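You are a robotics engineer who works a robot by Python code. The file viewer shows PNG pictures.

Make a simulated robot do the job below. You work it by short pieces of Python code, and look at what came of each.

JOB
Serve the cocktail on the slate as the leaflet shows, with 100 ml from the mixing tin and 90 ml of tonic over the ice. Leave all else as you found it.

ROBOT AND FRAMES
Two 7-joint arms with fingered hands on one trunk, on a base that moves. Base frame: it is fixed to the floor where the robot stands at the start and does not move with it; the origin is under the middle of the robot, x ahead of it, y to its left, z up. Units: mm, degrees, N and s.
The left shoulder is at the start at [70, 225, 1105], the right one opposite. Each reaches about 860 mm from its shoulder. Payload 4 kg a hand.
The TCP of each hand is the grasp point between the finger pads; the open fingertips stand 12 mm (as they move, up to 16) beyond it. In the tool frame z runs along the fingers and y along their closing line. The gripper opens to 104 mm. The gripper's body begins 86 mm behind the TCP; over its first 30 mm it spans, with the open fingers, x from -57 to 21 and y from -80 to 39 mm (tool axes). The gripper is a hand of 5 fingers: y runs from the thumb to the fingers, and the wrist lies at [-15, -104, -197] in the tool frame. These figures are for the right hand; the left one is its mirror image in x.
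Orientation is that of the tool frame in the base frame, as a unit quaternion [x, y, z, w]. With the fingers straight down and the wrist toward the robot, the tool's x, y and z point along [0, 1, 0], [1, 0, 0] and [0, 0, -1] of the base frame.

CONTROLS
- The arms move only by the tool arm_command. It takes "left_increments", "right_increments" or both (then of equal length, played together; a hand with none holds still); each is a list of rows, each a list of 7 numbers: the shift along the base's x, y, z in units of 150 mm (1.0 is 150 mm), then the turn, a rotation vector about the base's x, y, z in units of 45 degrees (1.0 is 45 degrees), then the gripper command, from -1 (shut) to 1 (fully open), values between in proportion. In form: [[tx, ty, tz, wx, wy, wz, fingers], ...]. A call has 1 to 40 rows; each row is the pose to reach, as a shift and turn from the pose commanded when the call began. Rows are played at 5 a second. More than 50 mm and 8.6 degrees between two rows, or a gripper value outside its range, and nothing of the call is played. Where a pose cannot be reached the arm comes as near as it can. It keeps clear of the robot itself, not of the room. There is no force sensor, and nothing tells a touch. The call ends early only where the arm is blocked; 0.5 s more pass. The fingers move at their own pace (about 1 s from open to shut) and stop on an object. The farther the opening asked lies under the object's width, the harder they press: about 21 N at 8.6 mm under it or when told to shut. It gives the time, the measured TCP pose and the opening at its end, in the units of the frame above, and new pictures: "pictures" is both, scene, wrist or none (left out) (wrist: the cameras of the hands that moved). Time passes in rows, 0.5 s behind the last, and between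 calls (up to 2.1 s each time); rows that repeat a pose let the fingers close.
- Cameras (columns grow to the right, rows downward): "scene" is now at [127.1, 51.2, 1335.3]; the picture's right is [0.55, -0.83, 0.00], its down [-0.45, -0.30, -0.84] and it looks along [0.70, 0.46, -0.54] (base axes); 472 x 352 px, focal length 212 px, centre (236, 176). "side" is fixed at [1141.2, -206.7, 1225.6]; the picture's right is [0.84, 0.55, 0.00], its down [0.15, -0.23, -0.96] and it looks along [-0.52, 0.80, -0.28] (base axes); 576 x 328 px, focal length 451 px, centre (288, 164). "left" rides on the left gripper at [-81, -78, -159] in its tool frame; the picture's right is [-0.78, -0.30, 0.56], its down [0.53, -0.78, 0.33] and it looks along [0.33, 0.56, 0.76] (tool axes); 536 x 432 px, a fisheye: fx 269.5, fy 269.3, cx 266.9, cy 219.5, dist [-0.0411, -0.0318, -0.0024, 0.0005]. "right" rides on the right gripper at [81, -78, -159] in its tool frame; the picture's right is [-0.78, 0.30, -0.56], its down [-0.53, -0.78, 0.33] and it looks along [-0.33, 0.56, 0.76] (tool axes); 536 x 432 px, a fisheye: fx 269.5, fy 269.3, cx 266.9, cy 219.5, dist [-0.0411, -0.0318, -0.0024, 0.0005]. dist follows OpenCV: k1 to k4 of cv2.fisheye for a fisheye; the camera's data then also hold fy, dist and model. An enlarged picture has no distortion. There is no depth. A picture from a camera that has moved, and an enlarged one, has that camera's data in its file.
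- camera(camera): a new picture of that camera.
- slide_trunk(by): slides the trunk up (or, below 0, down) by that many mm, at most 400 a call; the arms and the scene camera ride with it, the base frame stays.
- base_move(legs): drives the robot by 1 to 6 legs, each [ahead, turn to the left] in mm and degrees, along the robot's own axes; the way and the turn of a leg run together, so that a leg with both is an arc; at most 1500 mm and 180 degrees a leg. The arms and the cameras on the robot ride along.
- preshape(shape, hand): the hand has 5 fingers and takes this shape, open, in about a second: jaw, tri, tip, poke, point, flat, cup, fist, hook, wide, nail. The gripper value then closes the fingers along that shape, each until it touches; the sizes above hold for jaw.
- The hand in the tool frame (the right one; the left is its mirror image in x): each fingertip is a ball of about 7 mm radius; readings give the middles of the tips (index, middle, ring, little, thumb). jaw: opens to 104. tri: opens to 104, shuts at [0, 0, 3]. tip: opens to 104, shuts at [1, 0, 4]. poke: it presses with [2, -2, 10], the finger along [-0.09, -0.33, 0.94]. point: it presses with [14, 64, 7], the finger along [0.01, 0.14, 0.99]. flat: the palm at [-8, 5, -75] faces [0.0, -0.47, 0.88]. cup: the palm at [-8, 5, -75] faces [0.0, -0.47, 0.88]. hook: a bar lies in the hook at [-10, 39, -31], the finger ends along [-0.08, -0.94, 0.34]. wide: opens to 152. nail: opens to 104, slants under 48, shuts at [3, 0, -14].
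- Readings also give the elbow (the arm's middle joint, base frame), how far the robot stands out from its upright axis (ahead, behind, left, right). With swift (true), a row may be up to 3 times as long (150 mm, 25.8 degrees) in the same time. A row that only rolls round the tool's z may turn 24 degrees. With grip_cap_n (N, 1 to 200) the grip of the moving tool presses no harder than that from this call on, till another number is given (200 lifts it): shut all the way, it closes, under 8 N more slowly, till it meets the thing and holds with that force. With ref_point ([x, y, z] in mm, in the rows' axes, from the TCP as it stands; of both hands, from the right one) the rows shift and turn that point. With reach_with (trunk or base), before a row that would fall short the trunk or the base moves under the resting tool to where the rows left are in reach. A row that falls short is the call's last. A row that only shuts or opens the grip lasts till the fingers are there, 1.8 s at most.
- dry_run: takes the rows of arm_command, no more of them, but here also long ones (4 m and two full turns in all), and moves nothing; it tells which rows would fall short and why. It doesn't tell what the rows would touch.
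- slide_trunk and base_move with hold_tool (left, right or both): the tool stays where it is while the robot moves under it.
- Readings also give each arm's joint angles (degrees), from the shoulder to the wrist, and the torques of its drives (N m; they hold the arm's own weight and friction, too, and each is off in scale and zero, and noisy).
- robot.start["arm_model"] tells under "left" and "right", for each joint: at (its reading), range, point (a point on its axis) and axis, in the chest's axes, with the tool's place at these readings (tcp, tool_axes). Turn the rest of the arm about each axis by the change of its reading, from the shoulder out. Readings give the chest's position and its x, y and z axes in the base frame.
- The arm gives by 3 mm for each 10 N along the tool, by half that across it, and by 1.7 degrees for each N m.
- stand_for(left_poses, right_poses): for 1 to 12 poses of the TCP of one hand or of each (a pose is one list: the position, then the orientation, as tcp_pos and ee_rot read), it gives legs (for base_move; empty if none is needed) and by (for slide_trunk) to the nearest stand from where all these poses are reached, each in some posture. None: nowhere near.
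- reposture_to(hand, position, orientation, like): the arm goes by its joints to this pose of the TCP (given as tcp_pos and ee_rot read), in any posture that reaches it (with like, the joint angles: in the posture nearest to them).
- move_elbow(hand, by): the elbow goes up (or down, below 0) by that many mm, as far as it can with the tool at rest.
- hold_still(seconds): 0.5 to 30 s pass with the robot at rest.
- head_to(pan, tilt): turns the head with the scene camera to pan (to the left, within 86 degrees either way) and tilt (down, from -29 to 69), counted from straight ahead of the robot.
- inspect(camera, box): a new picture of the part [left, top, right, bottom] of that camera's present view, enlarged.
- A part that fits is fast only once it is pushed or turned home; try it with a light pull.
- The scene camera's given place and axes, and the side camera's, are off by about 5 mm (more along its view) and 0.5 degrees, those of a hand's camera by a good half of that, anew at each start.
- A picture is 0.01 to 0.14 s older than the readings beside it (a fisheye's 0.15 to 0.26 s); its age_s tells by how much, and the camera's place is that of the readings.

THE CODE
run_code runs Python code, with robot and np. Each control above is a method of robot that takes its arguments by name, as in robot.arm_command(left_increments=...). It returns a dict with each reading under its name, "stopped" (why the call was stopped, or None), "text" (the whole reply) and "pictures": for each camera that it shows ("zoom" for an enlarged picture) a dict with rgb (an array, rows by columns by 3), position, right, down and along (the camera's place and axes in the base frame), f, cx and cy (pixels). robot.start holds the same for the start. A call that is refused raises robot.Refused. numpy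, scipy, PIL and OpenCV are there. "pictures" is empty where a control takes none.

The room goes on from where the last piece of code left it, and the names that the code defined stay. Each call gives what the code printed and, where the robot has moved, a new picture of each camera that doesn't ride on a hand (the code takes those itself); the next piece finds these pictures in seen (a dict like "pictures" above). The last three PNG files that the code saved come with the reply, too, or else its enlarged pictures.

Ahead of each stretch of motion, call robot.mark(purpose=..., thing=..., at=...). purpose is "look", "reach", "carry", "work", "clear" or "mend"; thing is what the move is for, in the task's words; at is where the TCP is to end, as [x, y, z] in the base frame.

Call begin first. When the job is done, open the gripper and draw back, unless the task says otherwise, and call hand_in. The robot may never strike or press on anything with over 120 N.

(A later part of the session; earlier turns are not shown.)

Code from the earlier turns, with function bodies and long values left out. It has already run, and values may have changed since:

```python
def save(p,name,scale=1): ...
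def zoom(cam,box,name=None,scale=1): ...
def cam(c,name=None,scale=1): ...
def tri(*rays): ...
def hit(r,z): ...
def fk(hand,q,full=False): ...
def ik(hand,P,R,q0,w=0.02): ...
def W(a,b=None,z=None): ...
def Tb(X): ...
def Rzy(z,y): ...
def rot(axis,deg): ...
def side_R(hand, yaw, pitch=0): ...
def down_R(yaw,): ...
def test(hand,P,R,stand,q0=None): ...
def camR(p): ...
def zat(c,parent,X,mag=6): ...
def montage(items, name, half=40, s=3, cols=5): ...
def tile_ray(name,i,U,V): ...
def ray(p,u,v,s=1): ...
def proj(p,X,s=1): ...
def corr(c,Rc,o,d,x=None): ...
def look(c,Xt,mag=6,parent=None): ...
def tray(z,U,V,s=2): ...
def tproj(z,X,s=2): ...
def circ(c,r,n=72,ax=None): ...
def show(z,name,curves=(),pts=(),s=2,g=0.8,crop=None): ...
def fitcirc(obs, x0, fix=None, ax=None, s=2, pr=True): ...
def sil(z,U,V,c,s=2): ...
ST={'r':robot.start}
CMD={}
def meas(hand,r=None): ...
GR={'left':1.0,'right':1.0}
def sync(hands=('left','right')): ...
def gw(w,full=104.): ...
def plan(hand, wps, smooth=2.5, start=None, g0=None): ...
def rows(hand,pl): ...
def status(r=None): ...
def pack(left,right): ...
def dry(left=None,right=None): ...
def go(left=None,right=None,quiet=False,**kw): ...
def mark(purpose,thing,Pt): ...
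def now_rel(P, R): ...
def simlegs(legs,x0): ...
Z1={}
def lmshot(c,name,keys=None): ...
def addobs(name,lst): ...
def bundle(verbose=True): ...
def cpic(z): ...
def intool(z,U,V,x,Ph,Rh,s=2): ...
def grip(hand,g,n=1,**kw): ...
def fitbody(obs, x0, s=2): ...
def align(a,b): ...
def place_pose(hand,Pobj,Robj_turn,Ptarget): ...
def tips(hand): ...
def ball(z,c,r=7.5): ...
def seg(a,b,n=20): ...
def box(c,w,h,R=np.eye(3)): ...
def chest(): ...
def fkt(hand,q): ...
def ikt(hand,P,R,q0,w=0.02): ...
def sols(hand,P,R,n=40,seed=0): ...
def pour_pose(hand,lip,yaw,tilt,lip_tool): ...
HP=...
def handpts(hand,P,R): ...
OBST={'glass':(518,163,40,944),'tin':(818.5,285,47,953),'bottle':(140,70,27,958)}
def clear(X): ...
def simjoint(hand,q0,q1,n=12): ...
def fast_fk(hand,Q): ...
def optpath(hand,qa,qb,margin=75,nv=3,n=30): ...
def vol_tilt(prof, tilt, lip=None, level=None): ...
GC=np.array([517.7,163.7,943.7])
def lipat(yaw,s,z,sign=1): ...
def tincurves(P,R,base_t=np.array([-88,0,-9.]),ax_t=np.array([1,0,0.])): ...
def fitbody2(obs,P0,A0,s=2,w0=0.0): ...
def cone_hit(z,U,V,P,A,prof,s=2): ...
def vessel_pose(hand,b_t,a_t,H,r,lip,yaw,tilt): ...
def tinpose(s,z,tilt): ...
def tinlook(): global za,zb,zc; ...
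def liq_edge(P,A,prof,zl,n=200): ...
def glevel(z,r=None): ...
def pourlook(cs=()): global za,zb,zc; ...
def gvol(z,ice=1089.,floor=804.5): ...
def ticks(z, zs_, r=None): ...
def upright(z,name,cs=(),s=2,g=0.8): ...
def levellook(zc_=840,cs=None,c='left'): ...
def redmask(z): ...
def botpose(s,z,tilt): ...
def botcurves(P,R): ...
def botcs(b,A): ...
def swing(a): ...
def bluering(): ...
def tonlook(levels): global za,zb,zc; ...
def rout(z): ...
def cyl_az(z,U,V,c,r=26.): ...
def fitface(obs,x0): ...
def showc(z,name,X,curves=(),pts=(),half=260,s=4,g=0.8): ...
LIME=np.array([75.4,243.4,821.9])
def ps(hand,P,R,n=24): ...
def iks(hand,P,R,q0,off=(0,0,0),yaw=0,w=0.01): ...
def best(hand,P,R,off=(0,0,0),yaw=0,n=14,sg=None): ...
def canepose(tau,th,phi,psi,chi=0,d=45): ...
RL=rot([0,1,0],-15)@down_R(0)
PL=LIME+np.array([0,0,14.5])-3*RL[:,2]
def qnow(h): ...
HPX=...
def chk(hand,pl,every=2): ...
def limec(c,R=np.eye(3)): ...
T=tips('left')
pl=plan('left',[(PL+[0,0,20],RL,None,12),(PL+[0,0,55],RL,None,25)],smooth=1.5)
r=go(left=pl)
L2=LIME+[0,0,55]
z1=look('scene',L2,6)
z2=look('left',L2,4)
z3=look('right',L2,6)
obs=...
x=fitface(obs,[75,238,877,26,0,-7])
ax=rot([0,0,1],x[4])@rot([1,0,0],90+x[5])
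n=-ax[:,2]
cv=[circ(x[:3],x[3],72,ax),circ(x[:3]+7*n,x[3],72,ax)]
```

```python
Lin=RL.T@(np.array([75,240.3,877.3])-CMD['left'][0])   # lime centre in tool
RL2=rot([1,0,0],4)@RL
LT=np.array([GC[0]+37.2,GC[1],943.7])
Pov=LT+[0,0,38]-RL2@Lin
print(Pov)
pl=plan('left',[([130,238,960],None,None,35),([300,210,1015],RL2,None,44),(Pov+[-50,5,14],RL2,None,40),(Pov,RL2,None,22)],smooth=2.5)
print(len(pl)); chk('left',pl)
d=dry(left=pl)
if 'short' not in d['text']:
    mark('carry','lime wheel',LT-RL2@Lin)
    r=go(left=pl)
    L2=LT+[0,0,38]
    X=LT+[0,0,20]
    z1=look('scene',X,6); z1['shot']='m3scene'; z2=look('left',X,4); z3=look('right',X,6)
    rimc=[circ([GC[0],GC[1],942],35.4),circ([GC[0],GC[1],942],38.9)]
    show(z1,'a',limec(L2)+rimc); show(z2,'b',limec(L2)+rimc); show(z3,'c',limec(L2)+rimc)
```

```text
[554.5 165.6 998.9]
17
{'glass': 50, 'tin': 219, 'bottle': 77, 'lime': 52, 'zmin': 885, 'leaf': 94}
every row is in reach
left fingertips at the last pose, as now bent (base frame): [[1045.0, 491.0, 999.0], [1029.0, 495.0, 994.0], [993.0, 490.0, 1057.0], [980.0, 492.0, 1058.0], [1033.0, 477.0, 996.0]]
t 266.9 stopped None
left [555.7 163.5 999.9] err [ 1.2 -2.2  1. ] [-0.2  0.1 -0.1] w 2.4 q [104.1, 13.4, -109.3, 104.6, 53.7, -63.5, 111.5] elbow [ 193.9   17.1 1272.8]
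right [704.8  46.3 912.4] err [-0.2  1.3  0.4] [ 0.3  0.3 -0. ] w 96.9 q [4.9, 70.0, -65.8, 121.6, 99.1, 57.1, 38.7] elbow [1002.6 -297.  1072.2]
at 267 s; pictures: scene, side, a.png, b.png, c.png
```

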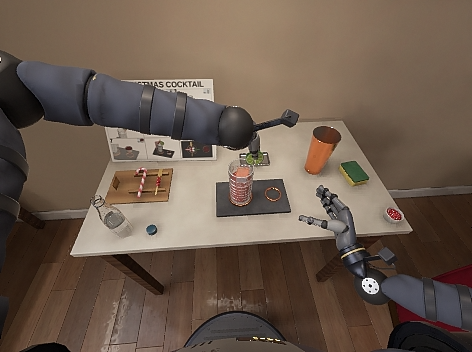

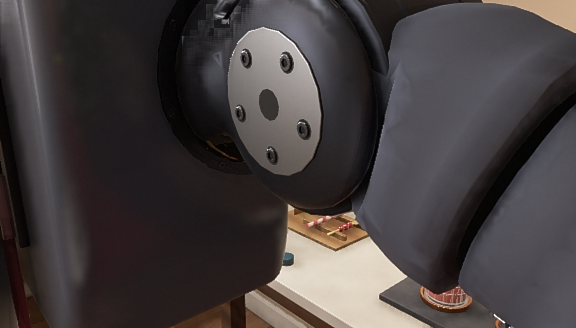

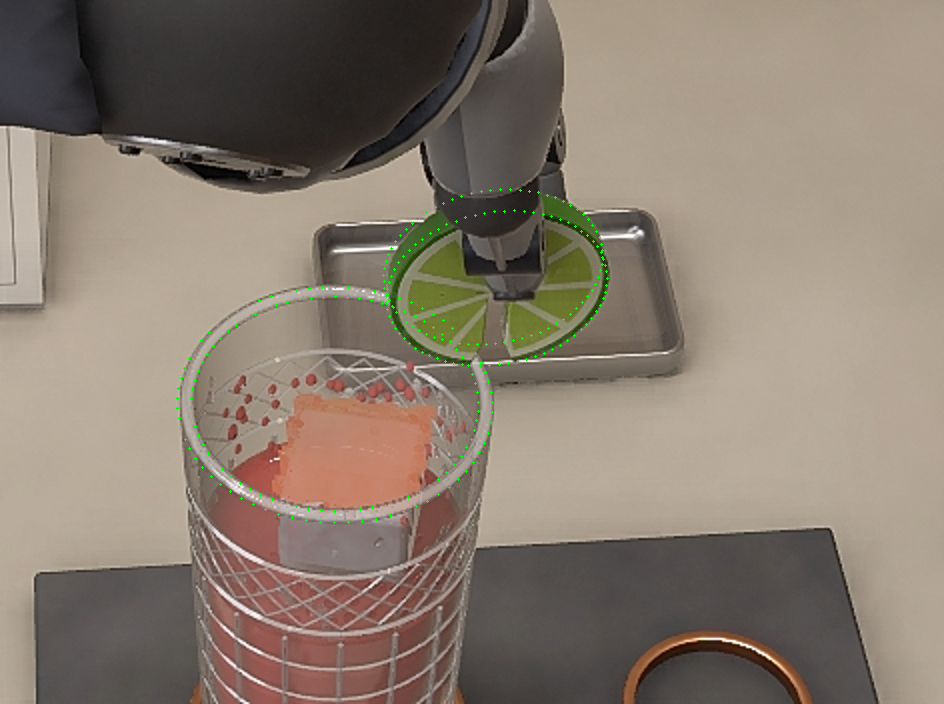

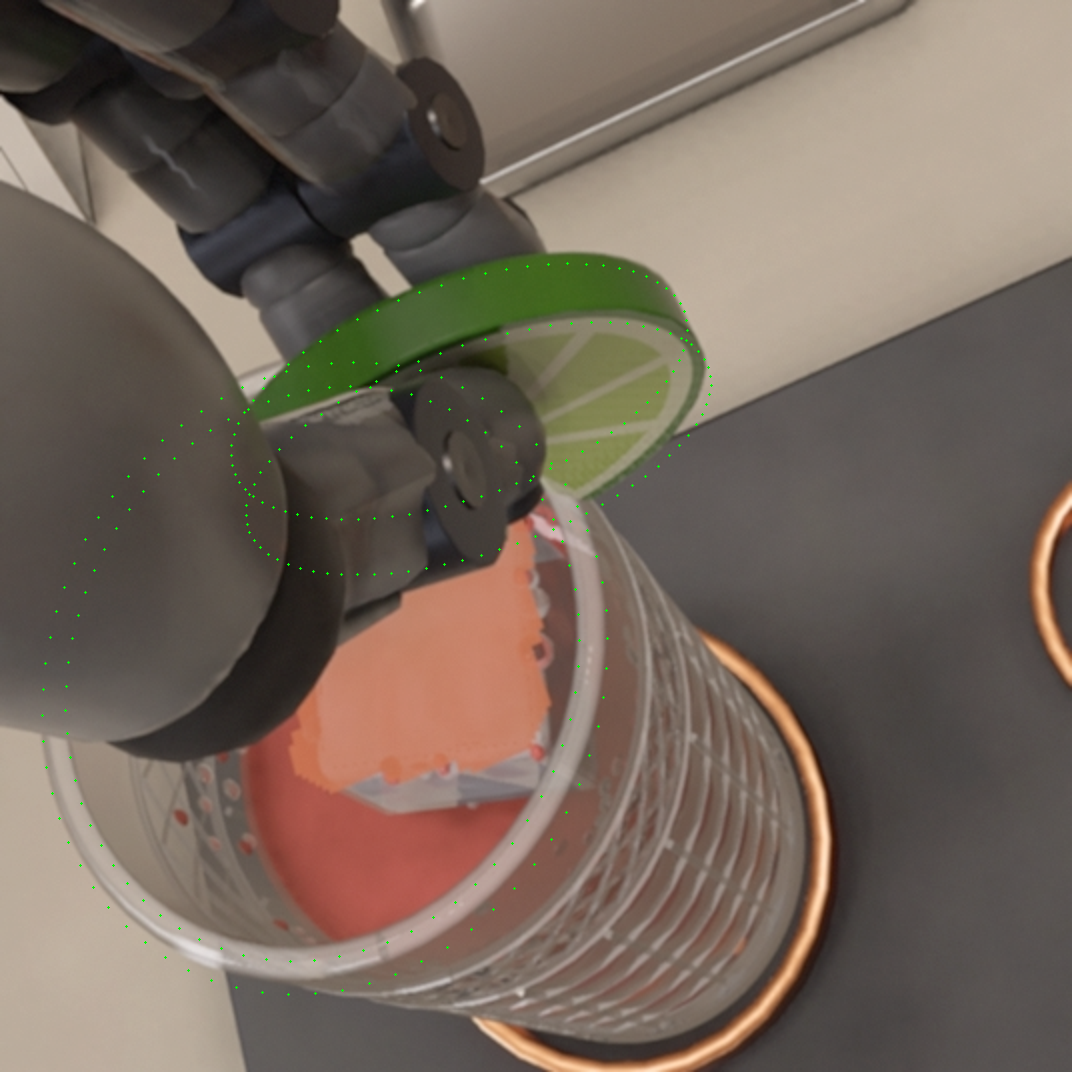

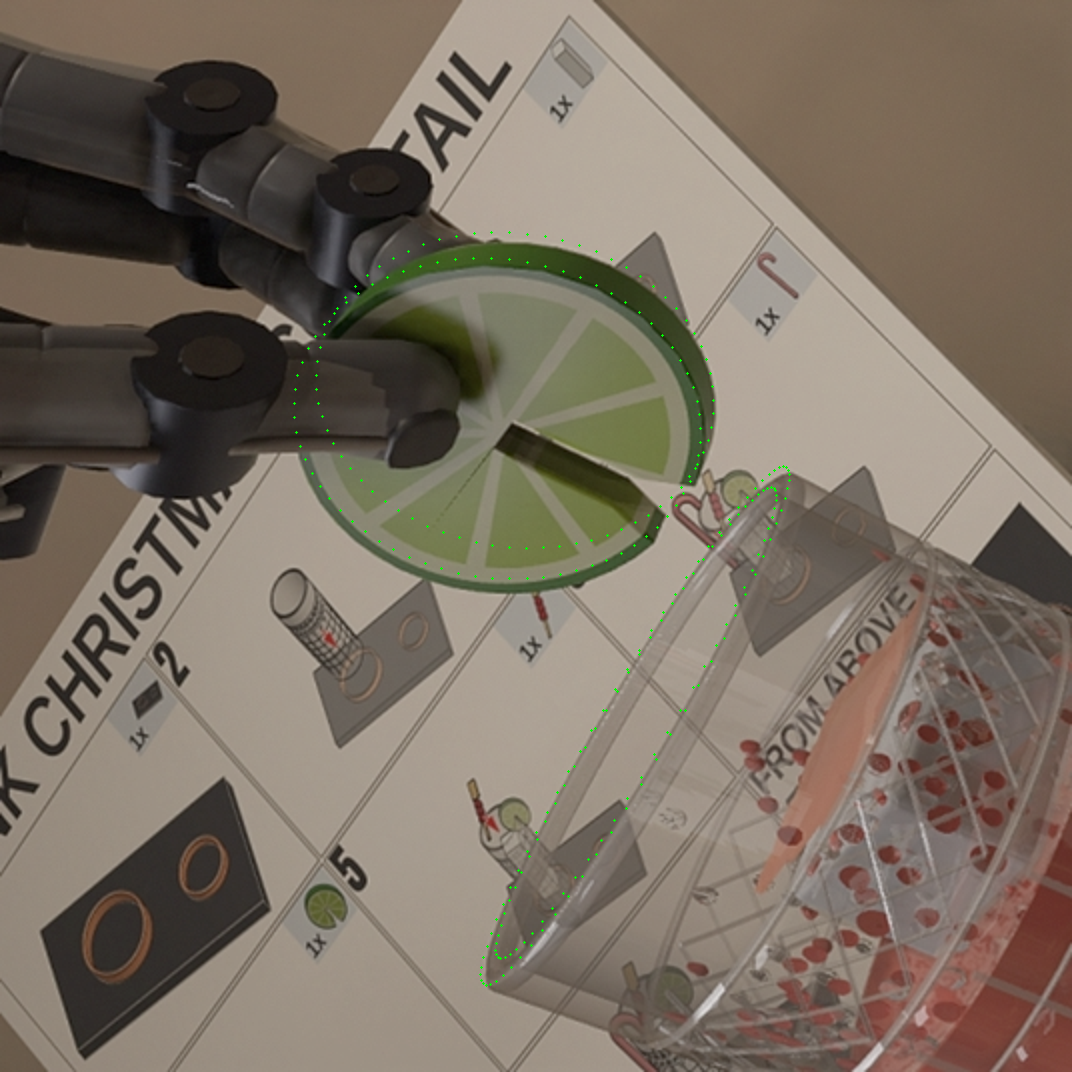

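```python
showc(z1,'a',LT+[0,0,18],half=330,s=8)
u,v=tproj(z1,LT+[0,0,18],8)[0]; print(int(u-330),int(v-330))
def hitb(r,b):
    o,d=r; return o+d*(b-o[1])/d[1]
for p in [(494,445),(512,423),(653,542),(691,486),(618,512)]: print(p,hitb(tray(z3,*p),160.2))
```

```text
1629 1024
(494, 445) [551.4 160.2 980.8]
(512, 423) [555.8 160.2 980.5]
(653, 542) [548.  160.2 955.4]
(691, 486) [559.  160.2 955.6]
(618, 512) [550.  160.2 961.8]
at 267 s; pictures: a.png
```

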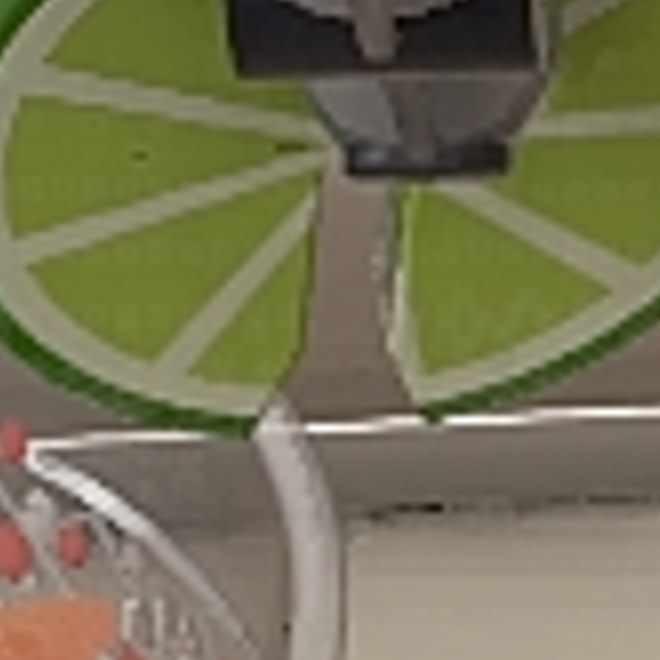

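```python
o=np.array([1629,1024])
for p,q in [((250,438),(653,542)),((428,424),(691,486)),((300,345),(618,512))]:
    r1=tray(z1,*(o+p),s=8); print(hitb(r1,160.2),tri(r1,tray(z3,*q)))
for p in [(322,175),(395,180),(390,340)]: print(p,hitb(tray(z1,*(o+p),s=8),160.2))
for p in [(343,600),(292,600),(340,560),(292,560)]: print(p,hit(tray(z1,*(o+p),s=8),942))
print(fitcirc([(z1,[(181,400),(200,345),(260,299),(335,285),(493,400),(470,462),(400,510),(335,520),(240,494),(195,448)])],[517.7,163.7,942,38.9],fix=[2]))
```

```text
[549.9 160.2 956.2] (array([549.4, 159.5, 956. ]), [0.8, 0.8])
[560.7 160.2 956.7] (array([560.2, 159.7, 956.3]), [0.8, 0.8])
[552.4 160.2 964.3] (array([551.7, 160. , 962.8]), [1.5, 1.5])
(322, 175) [552.8 160.2 979. ]
(395, 180) [557.2 160.2 978.2]
(390, 340) [557.9 160.2 964.3]
(343, 600) [556.4 159.2 942. ]
(292, 600) [553.3 159.4 942. ]
(340, 560) [556.6 162.5 942. ]
(292, 560) [553.7 162.7 942. ]
[518.2 164.5 942.   38.6] rms px 0.8
[518.2 164.5 942.   38.6]
at 267 s; pictures: none, as the robot has not moved
```

```python
P0=CMD['left'][0].copy()
Pe=P0+[0,0.3,-39.5]
mark('work','lime wheel',Pe)
pl=plan('left',[(P0+[0,0.3,-10],None,None,8),(Pe,None,None,5)],smooth=1.0)
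r=go(left=pl)
X=LT+[0,0,0]
z1=look('scene',X,6); z1['shot']='m3scene'; z3=look('right',X,6)
show(z1,'a',limec(LT)+rimc); show(z3,'c',limec(LT)+rimc)
```

```text
t 269.5 stopped None
left [554.  163.7 960.2] err [-0.5 -2.2  0.8] [-0.3 -0.1 -0.1] w 3.2 q [100.5, 12.6, -112.1, 103.9, 48.4, -62.1, 114.6] elbow [ 197.4   21.4 1251. ]
right [704.8  46.4 912.7] err [-0.2  1.4  0.7] [ 0.3  0.3 -0. ] w 96.9 q [4.9, 70.3, -65.7, 122.0, 99.3, 57.1, 38.5] elbow [1002.8 -294.8 1072.8]
at 270 s; pictures: scene, side, a.png, c.png
```

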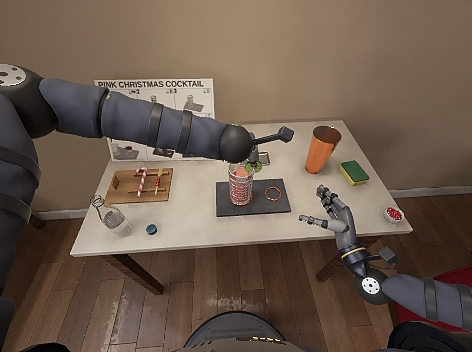

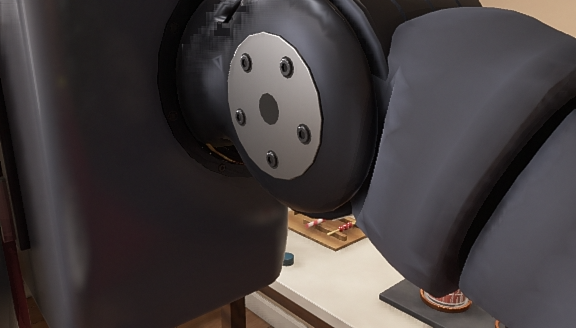

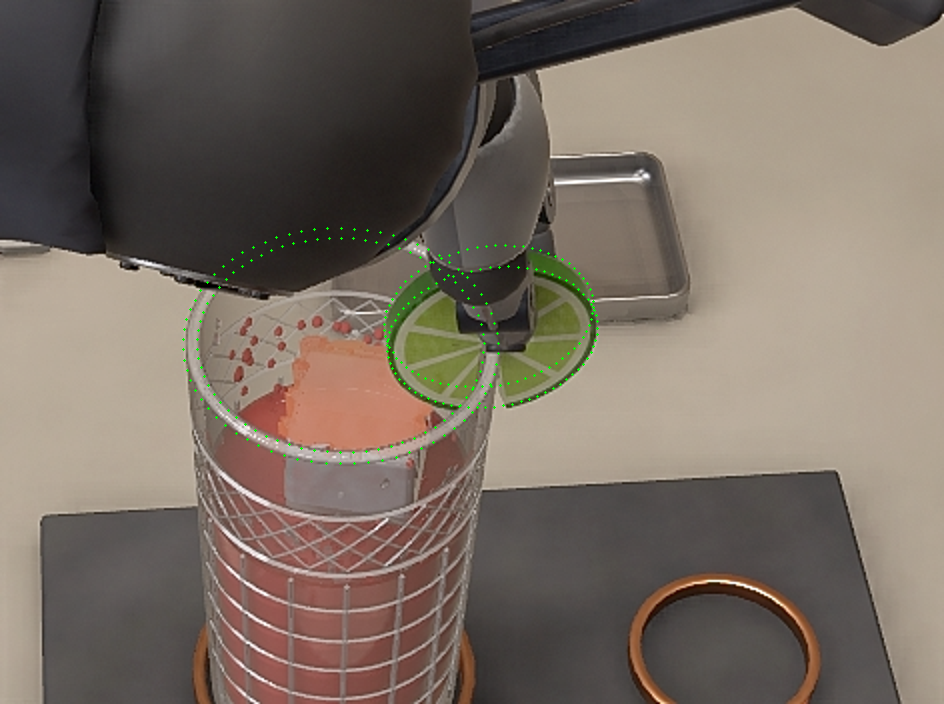

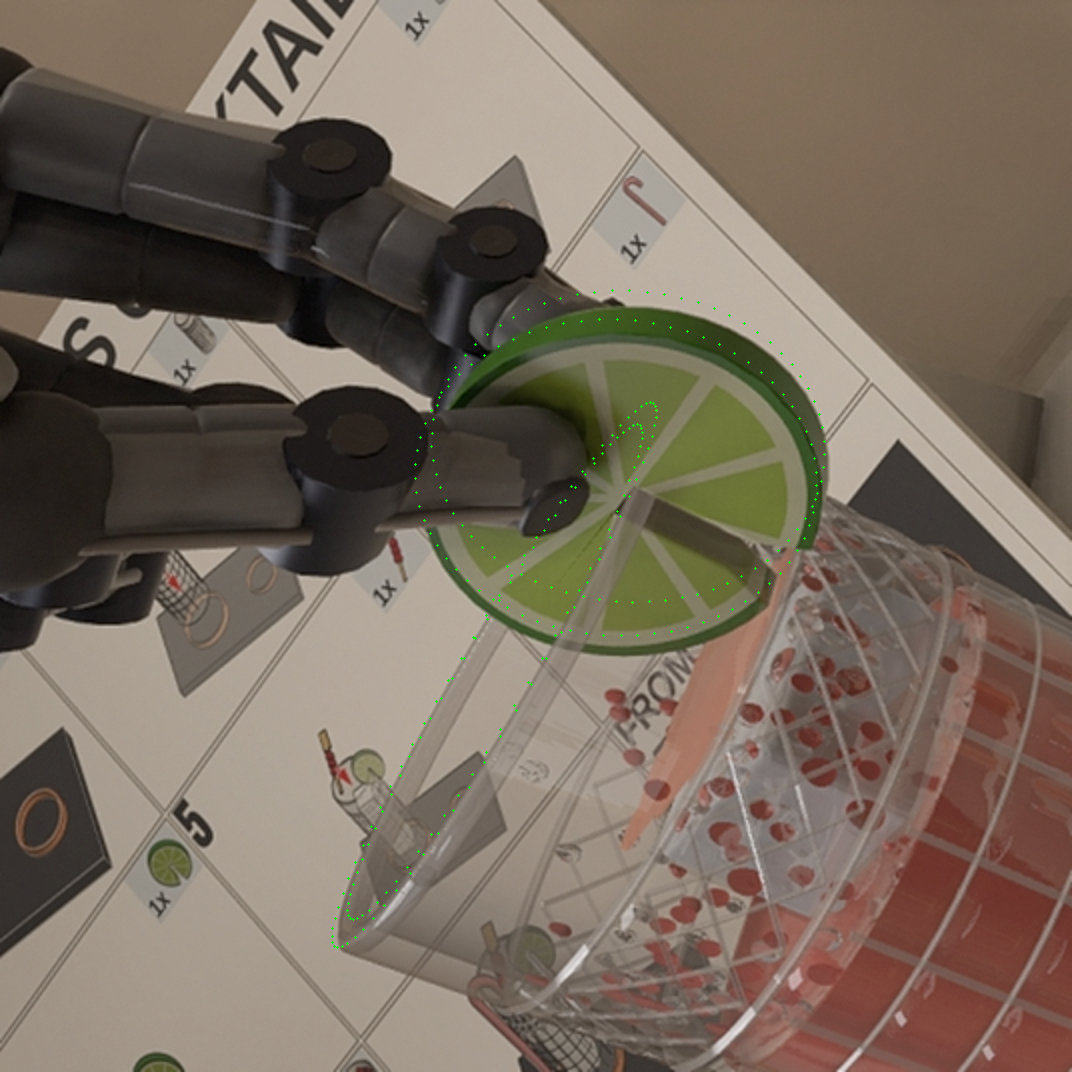

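```python
P0,R0=CMD['left']
RP=rot([1,0,0],20)@down_R(-90)
BER=np.array([224.9,229.2,800.8])
PP=BER-3.5*RP[:,2]+[0,1.5,-0.5]
Ph=PP-70*RP[:,2]
OBST.pop('lime',None)
mark('clear','lime wheel',P0+[0,0,60])
r=grip('left',gw(30),quiet=True)
pl=plan('left',[(P0+[-3,0,40],None,None,20),(P0+[-40,5,65],R0,None,35),([330,190,985],rot([1,0,0],10)@rot([0,1,0],-6)@down_R(-55),gw(50),42),(Ph,RP,gw(70),38)],smooth=2.0)
print(len(pl)); chk('left',pl[4:])
d=dry(left=pl)
if 'short' not in d['text']:
    mark('reach','berry pick',PP)
    r=go(left=pl)
    z1=look('scene',LT,6); z1['shot']='m3scene'; z3=look('right',LT,6)
    show(z1,'a',limec(LT)+rimc); show(z3,'c',limec(LT)+rimc)
```

```text
18
{'glass': 62, 'tin': 270, 'bottle': 9, 'zmin': 858, 'leaf': 148}
every row is in reach
left fingertips at the last pose, as now bent (base frame): [[747.0, 600.0, 864.0], [752.0, 616.0, 870.0], [723.0, 618.0, 933.0], [724.0, 628.0, 941.0], [706.0, 620.0, 868.0]]
t 275.7 stopped None
left [224.7 203.8 870. ] err [-0.2 -1.8  0.6] [ 0.1 -0.2  0. ] w 68.7 q [81.5, 57.7, -103.8, 87.6, 122.1, -38.3, -87.1] elbow [ -20.1 -104.5 1170.8]
right [704.6  46.5 912.2] err [-0.4  1.5  0.2] [ 0.2  0.3 -0. ] w 96.9 q [4.8, 69.4, -66.0, 120.7, 98.5, 57.1, 39.1] elbow [ 997.1 -297.1 1073.2]
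at 276 s; pictures: scene, side, a.png, c.png
```

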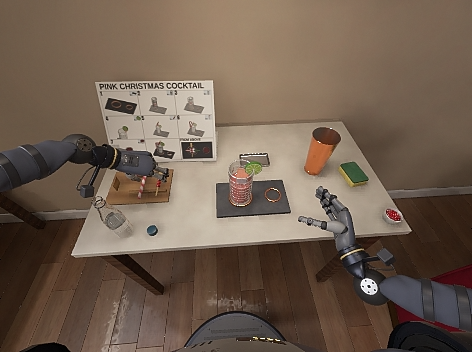

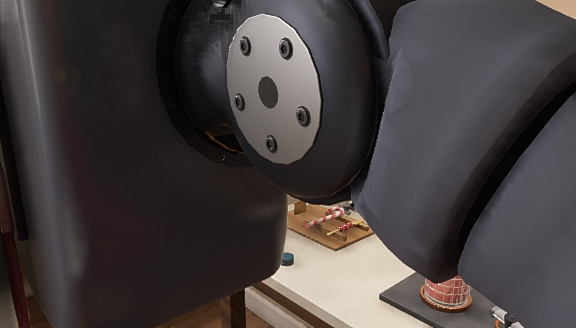

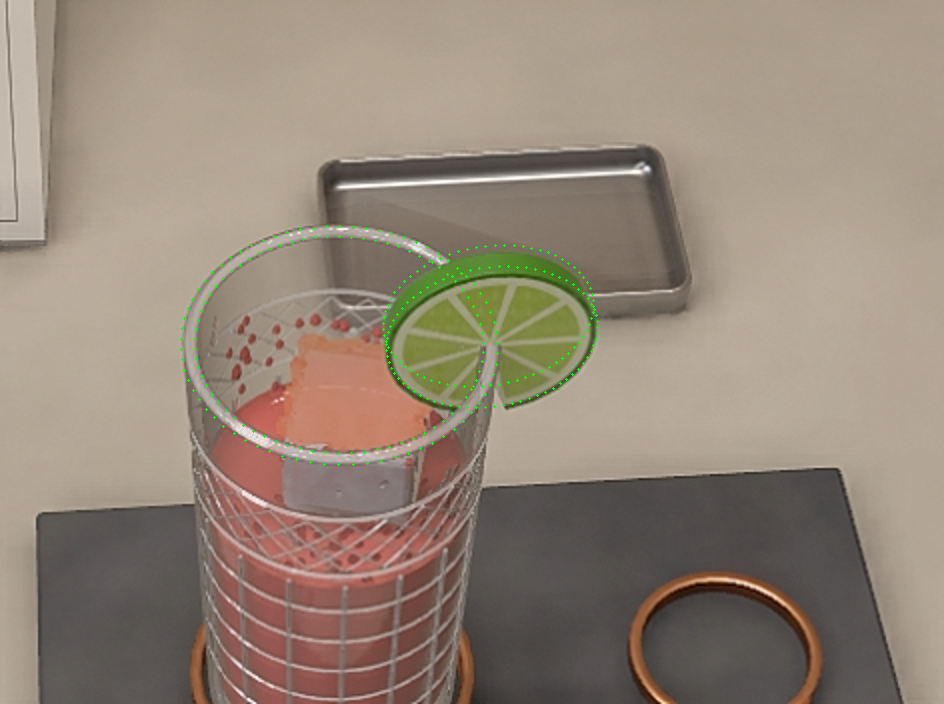

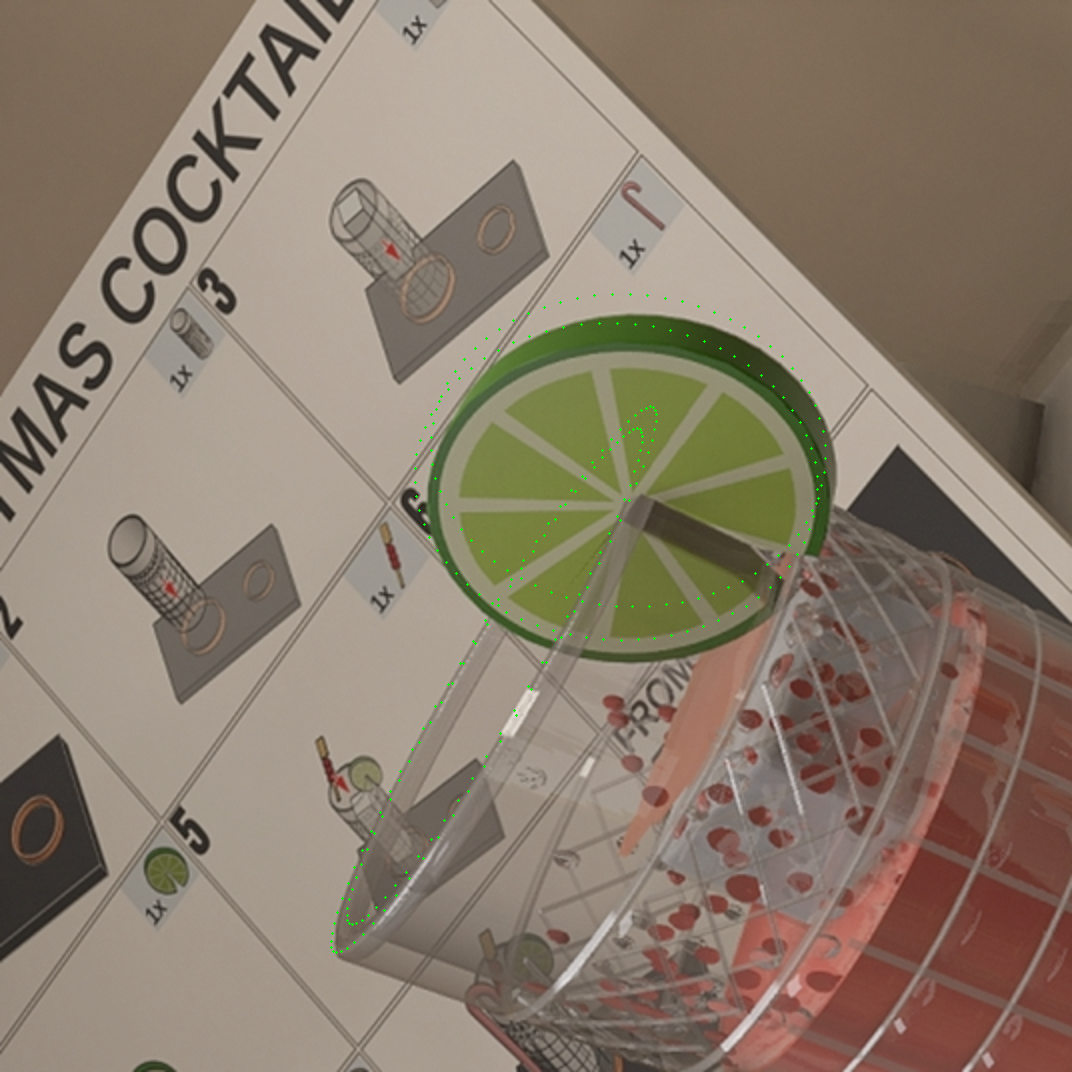

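```python
Bt=np.array([140.3,70.3,958.])
z1=look('scene',Bt,4); z1['shot']='m3scene'; z3=look('right',Bt,5)
P,R=CMD['left']; H=HPX*[-1,1,1]; X=P+H@R.T
bc=[circ(Bt,13),circ([140.3,70.3,780],26)]
show(z1,'a',bc,X); show(z3,'c',bc,X)
print(X)
```

```text
[[ 284.9  203.3  857.9]
 [ 286.9  234.6  871.4]
 [ 284.9  243.7  896. ]
 [ 162.9  209.   860. ]
 [ 146.9   75.1  991.1]
 [ 129.9   51.7  999.6]
 [ 120.9  152.3 1059.6]
 [ 254.9  178.2  944.5]
 [ 224.9  224.9  982.8]
 [ 224.9  205.6  869.4]
 [ 156.9  166.2  918.9]
 [ 156.9  149.1  965.9]
 [ 156.9  195.3  897.6]
 [ 264.9  162.5  917.5]
 [ 146.9  101.3  980.4]
 [ 164.9   60.3  976.1]
 [ 124.9   63.7  966.7]
 [ 120.9  110.  1044.2]
 [  74.9  152.3 1059.6]
 [ 274.9  239.5  945.6]]
at 278 s; pictures: a.png, c.png
```

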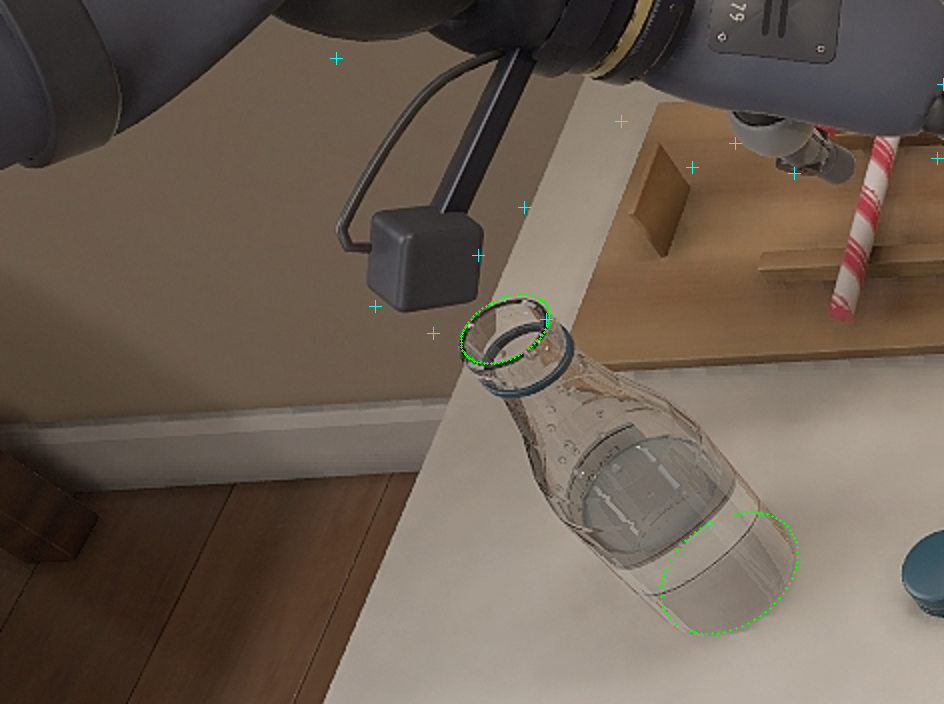

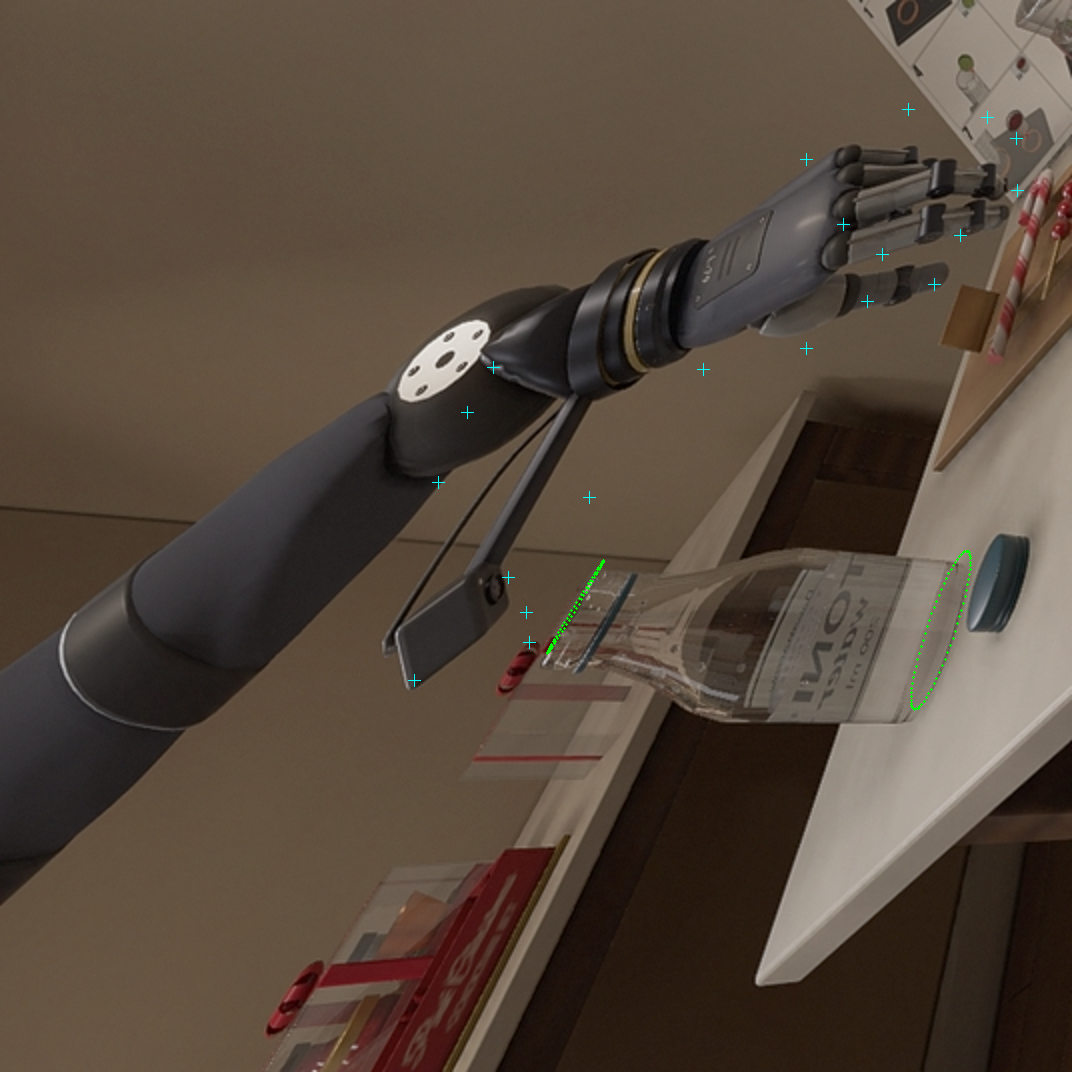

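```python
mark('reach','berry pick',PP)
r=robot.preshape(shape='tip',hand='left'); ST['r']=r; GR['left']=1.0
print(np.array(r['left_fingertips']))
P,R=CMD['left']; Xc=P+R@[10,15,-35]
z1=look('scene',Xc,6); z1['shot']='m3scene'; z3=look('right',Xc,12); z2=look('left',Xc,2.5)
T=tips('left')
show(z1,'a',[ball(z1,t) for t in T]); show(z3,'b',[ball(z3,t) for t in T]); show(z2,'c',[ball(z2,t) for t in T])
```

```text
[[ -0.9  57.5   1.7]
 [  9.8  -3.8 -42.8]
 [ 25.4  -7.5 -56.2]
 [ 37.2  -8.3 -62.1]
 [ -0.1 -58.6   1. ]]
at 280 s; pictures: scene, side, a.png, b.png, c.png
```

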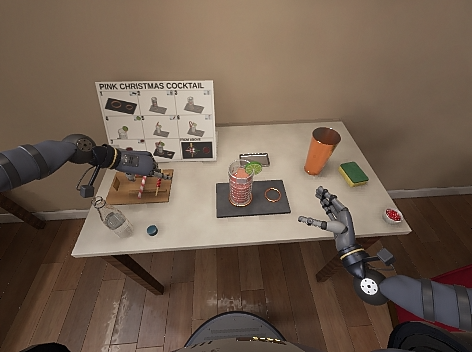

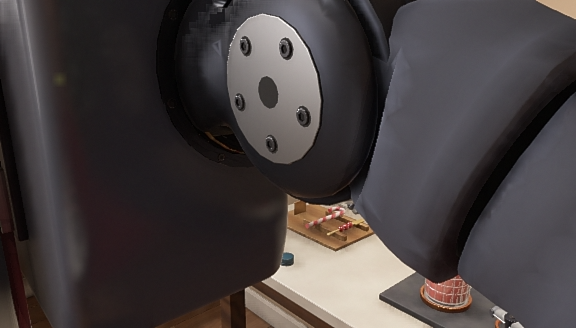

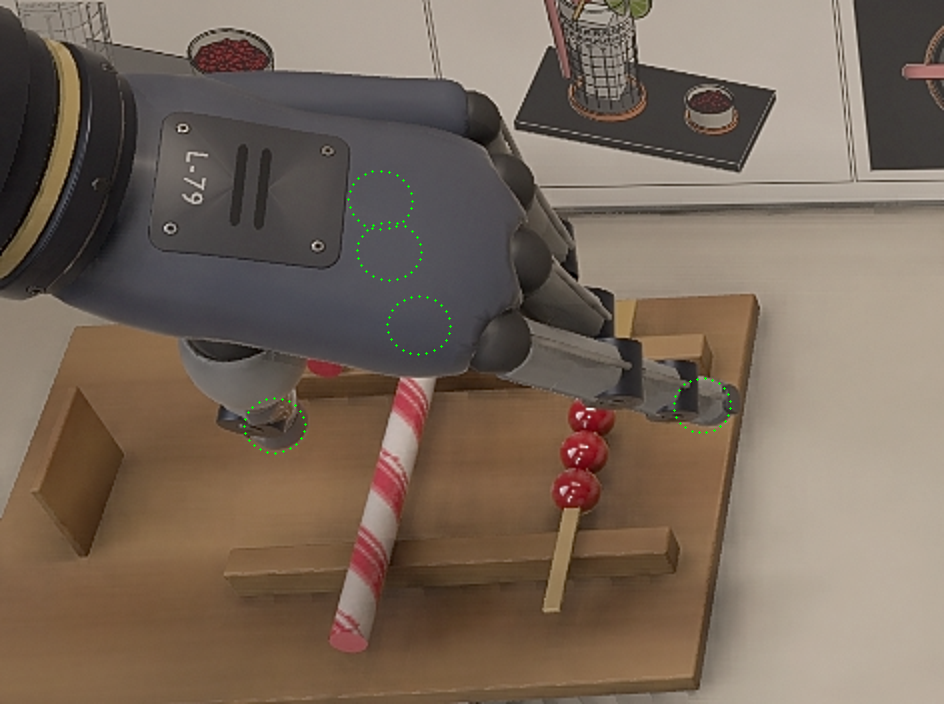

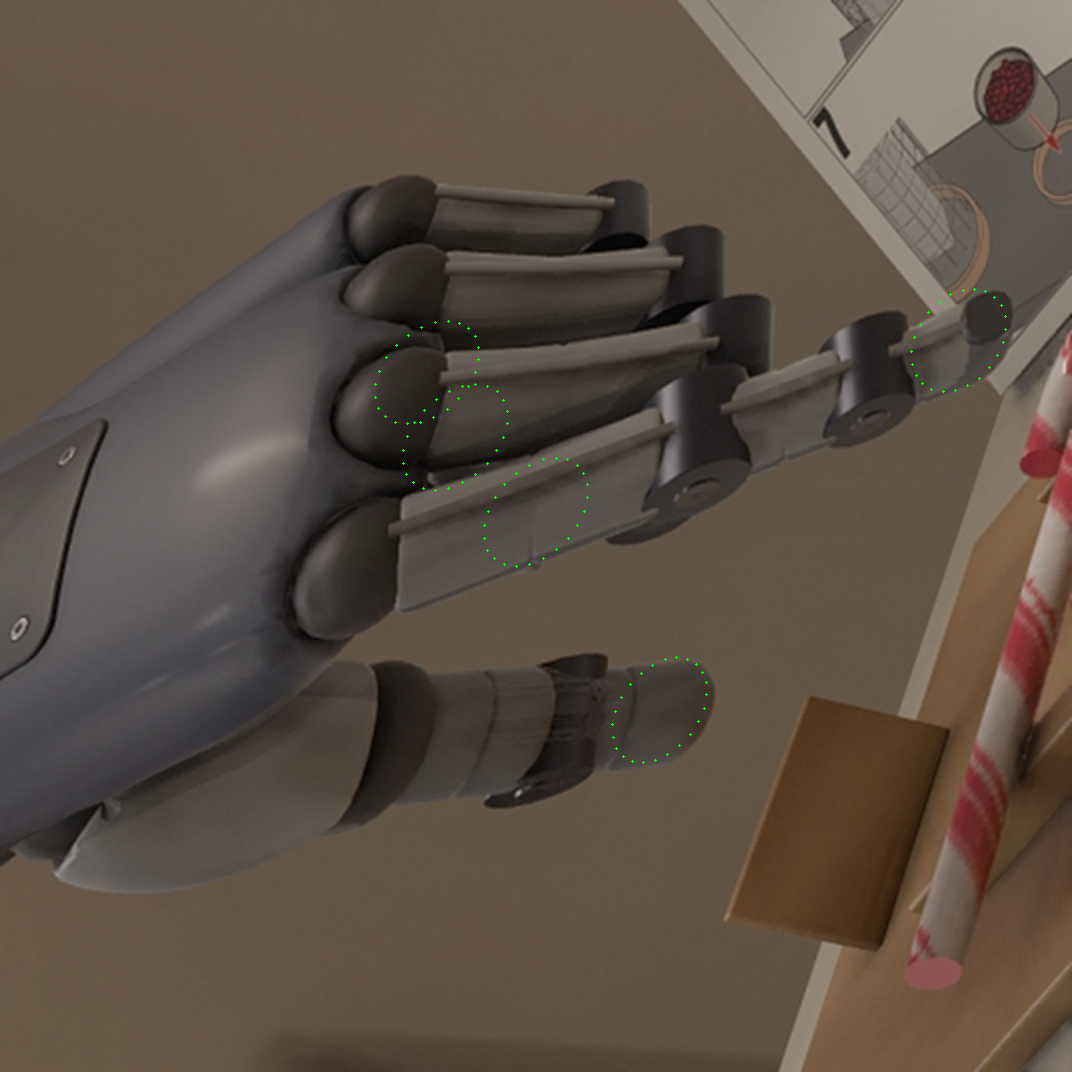

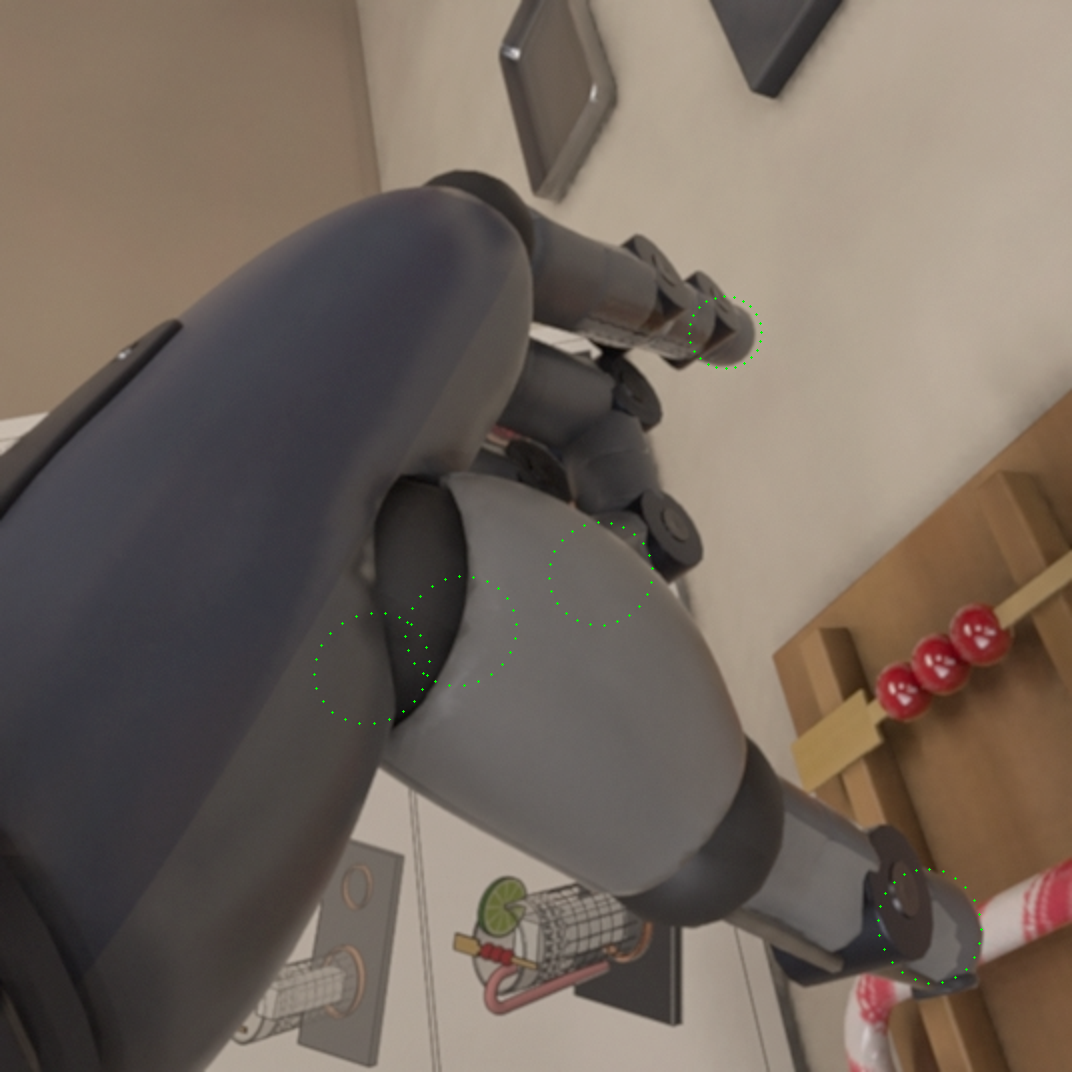

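```python
def totool(X,h='left'):
    P,R=meas(h); return R.T@(X-P)
def hitx(r,x,h='left'):
    P,R=meas(h); o=R.T@(r[0]-P); d=R.T@r[1]; return o+d*(x-o[0])/d[0]
for x in (0,3,6): print(x,'mid PIP',hitx(tray(z2,632,390),x),'mid DIP',hitx(tray(z2,675,525),x),'edge',hitx(tray(z2,702,545),x),hitx(tray(z2,661,410),x))
X,e=tri(tray(z1,594,310),tray(z3,732,335)); print(totool(X),e)
X,e=tri(tray(z1,618,370),tray(z3,700,430)); print('idx PIP',totool(X),e)
X,e=tri(tray(z1,680,392),tray(z3,872,372)); print('idx DIP',totool(X),e)
print(Z1.keys() if 'Z1' in globals() else None)
```

```text
0 mid PIP [  0.   26.8 -36.6] mid DIP [  0.    1.  -35.2] edge [  0.   -1.1 -29.4] [  0.   25.4 -29.7]
3 mid PIP [  3.   30.8 -32. ] mid DIP [  3.    4.  -30.6] edge [  3.    1.8 -24.6] [  3.   29.3 -24.9]
6 mid PIP [  6.   34.8 -27.4] mid DIP [  6.   7. -26.] edge [  6.    4.7 -19.7] [  6.   33.2 -20. ]
[ 16.3  36.  -28.4] [1.1, 1.1]
idx PIP [ -4.   45.6 -35.9] [1.0, 1.0]
idx DIP [ -2.4  55.  -12.2] [0.9, 0.9]
dict_keys(['tin', 'bowl'])
at 280 s; pictures: none, as the robot has not moved
```

```python
HPX=np.vstack([HP[[0,1,2,3,6,7,8,9]],[[20,-68,-60],[20,-68,-110],[24,40,-60],[30,-104,-197],[-15,-150,-197],[-58,50,-60]],[[87+i,-88+j,-172+k] for i in(-18,18) for j in(-18,18) for k in(-18,18)]])
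def chk(hand,pl,pr=True):
    H=HPX*([1,1,1] if hand=='right' else [-1,1,1]); mins={}
    for P,R,g in pl:
        X=P+H@R.T; c=clear(X); c['leaf']=round(float(np.min(np.where((X[:,0]>0)&(X[:,0]<460),((353+(X[:,2]-780)*0.57)-X[:,1])*0.87,999))))
        for k,v in c.items(): mins[k]=min(mins.get(k,9999),v)
    if pr: print(mins)
    return mins
OBST['bottle']=(140.3,70.3,16,958); OBST['bbody']=(140.3,70.3,26,905)
RP=rot([0,0,1],-20)@rot([1,0,0],12)@down_R(-90)
PP=BER+[0,2.0,0.3]-3.5*RP[:,2]+[0,1.5,-0.7]
pl=plan('left',[(PP-58*RP[:,2],RP,gw(34),18,6),(PP-20*RP[:,2],RP,gw(25),20),(PP,RP,None,9)],smooth=1.5)
print(len(pl),PP); m=chk('left',pl); print([chk('left',[p],False)['bottle'] for p in pl])
d=dry(left=pl)
if 'short' not in d['text'] and m['bottle']>=18:
    mark('reach','berry pick',PP)
    r=go(left=pl)
    z1=look('scene',BER,6); z1['shot']='m3scene'; z2=look('left',BER,4); z3=look('side',BER,6)
    T=tips('left'); print(T[[0,4]])
    for z,n in((z1,'a'),(z2,'b'),(z3,'c')): show(z,n,[ball(z,t,7) for t in [T[0],T[4],BER,BER+[0,14.5,0]]])
```

```text
10 [224.7 232.  803.8]
{'glass': 197, 'tin': 477, 'bottle': 21, 'bbody': 48, 'zmin': 793, 'leaf': 92}
[21, 24, 28, 40, 47, 45, 46, 47, 45, 45]
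every row is in reach
left fingertips at the last pose, as now bent (base frame): [[782.0, 604.0, 803.0], [731.0, 640.0, 853.0], [737.0, 653.0, 864.0], [742.0, 662.0, 873.0], [687.0, 673.0, 804.0]]
t 284.3 stopped None
left [225.1 230.8 804.9] err [ 0.5 -1.3  1.1] [ 0.   0.2 -0. ] w 24.4 q [72.6, 38.7, -97.9, 52.3, 132.8, -65.4, -116.2] elbow [  60.   -38.6 1122.7]
right [704.7  46.4 912.6] err [-0.3  1.4  0.6] [ 0.3  0.3 -0. ] w 96.9 q [4.8, 69.5, -65.9, 120.8, 98.5, 57.1, 39.1] elbow [ 997.1 -297.1 1073.2]
[[242.6 225.  800.7]
 [206.6 238.7 801.8]]
at 285 s; pictures: scene, side, a.png, b.png, c.png
```

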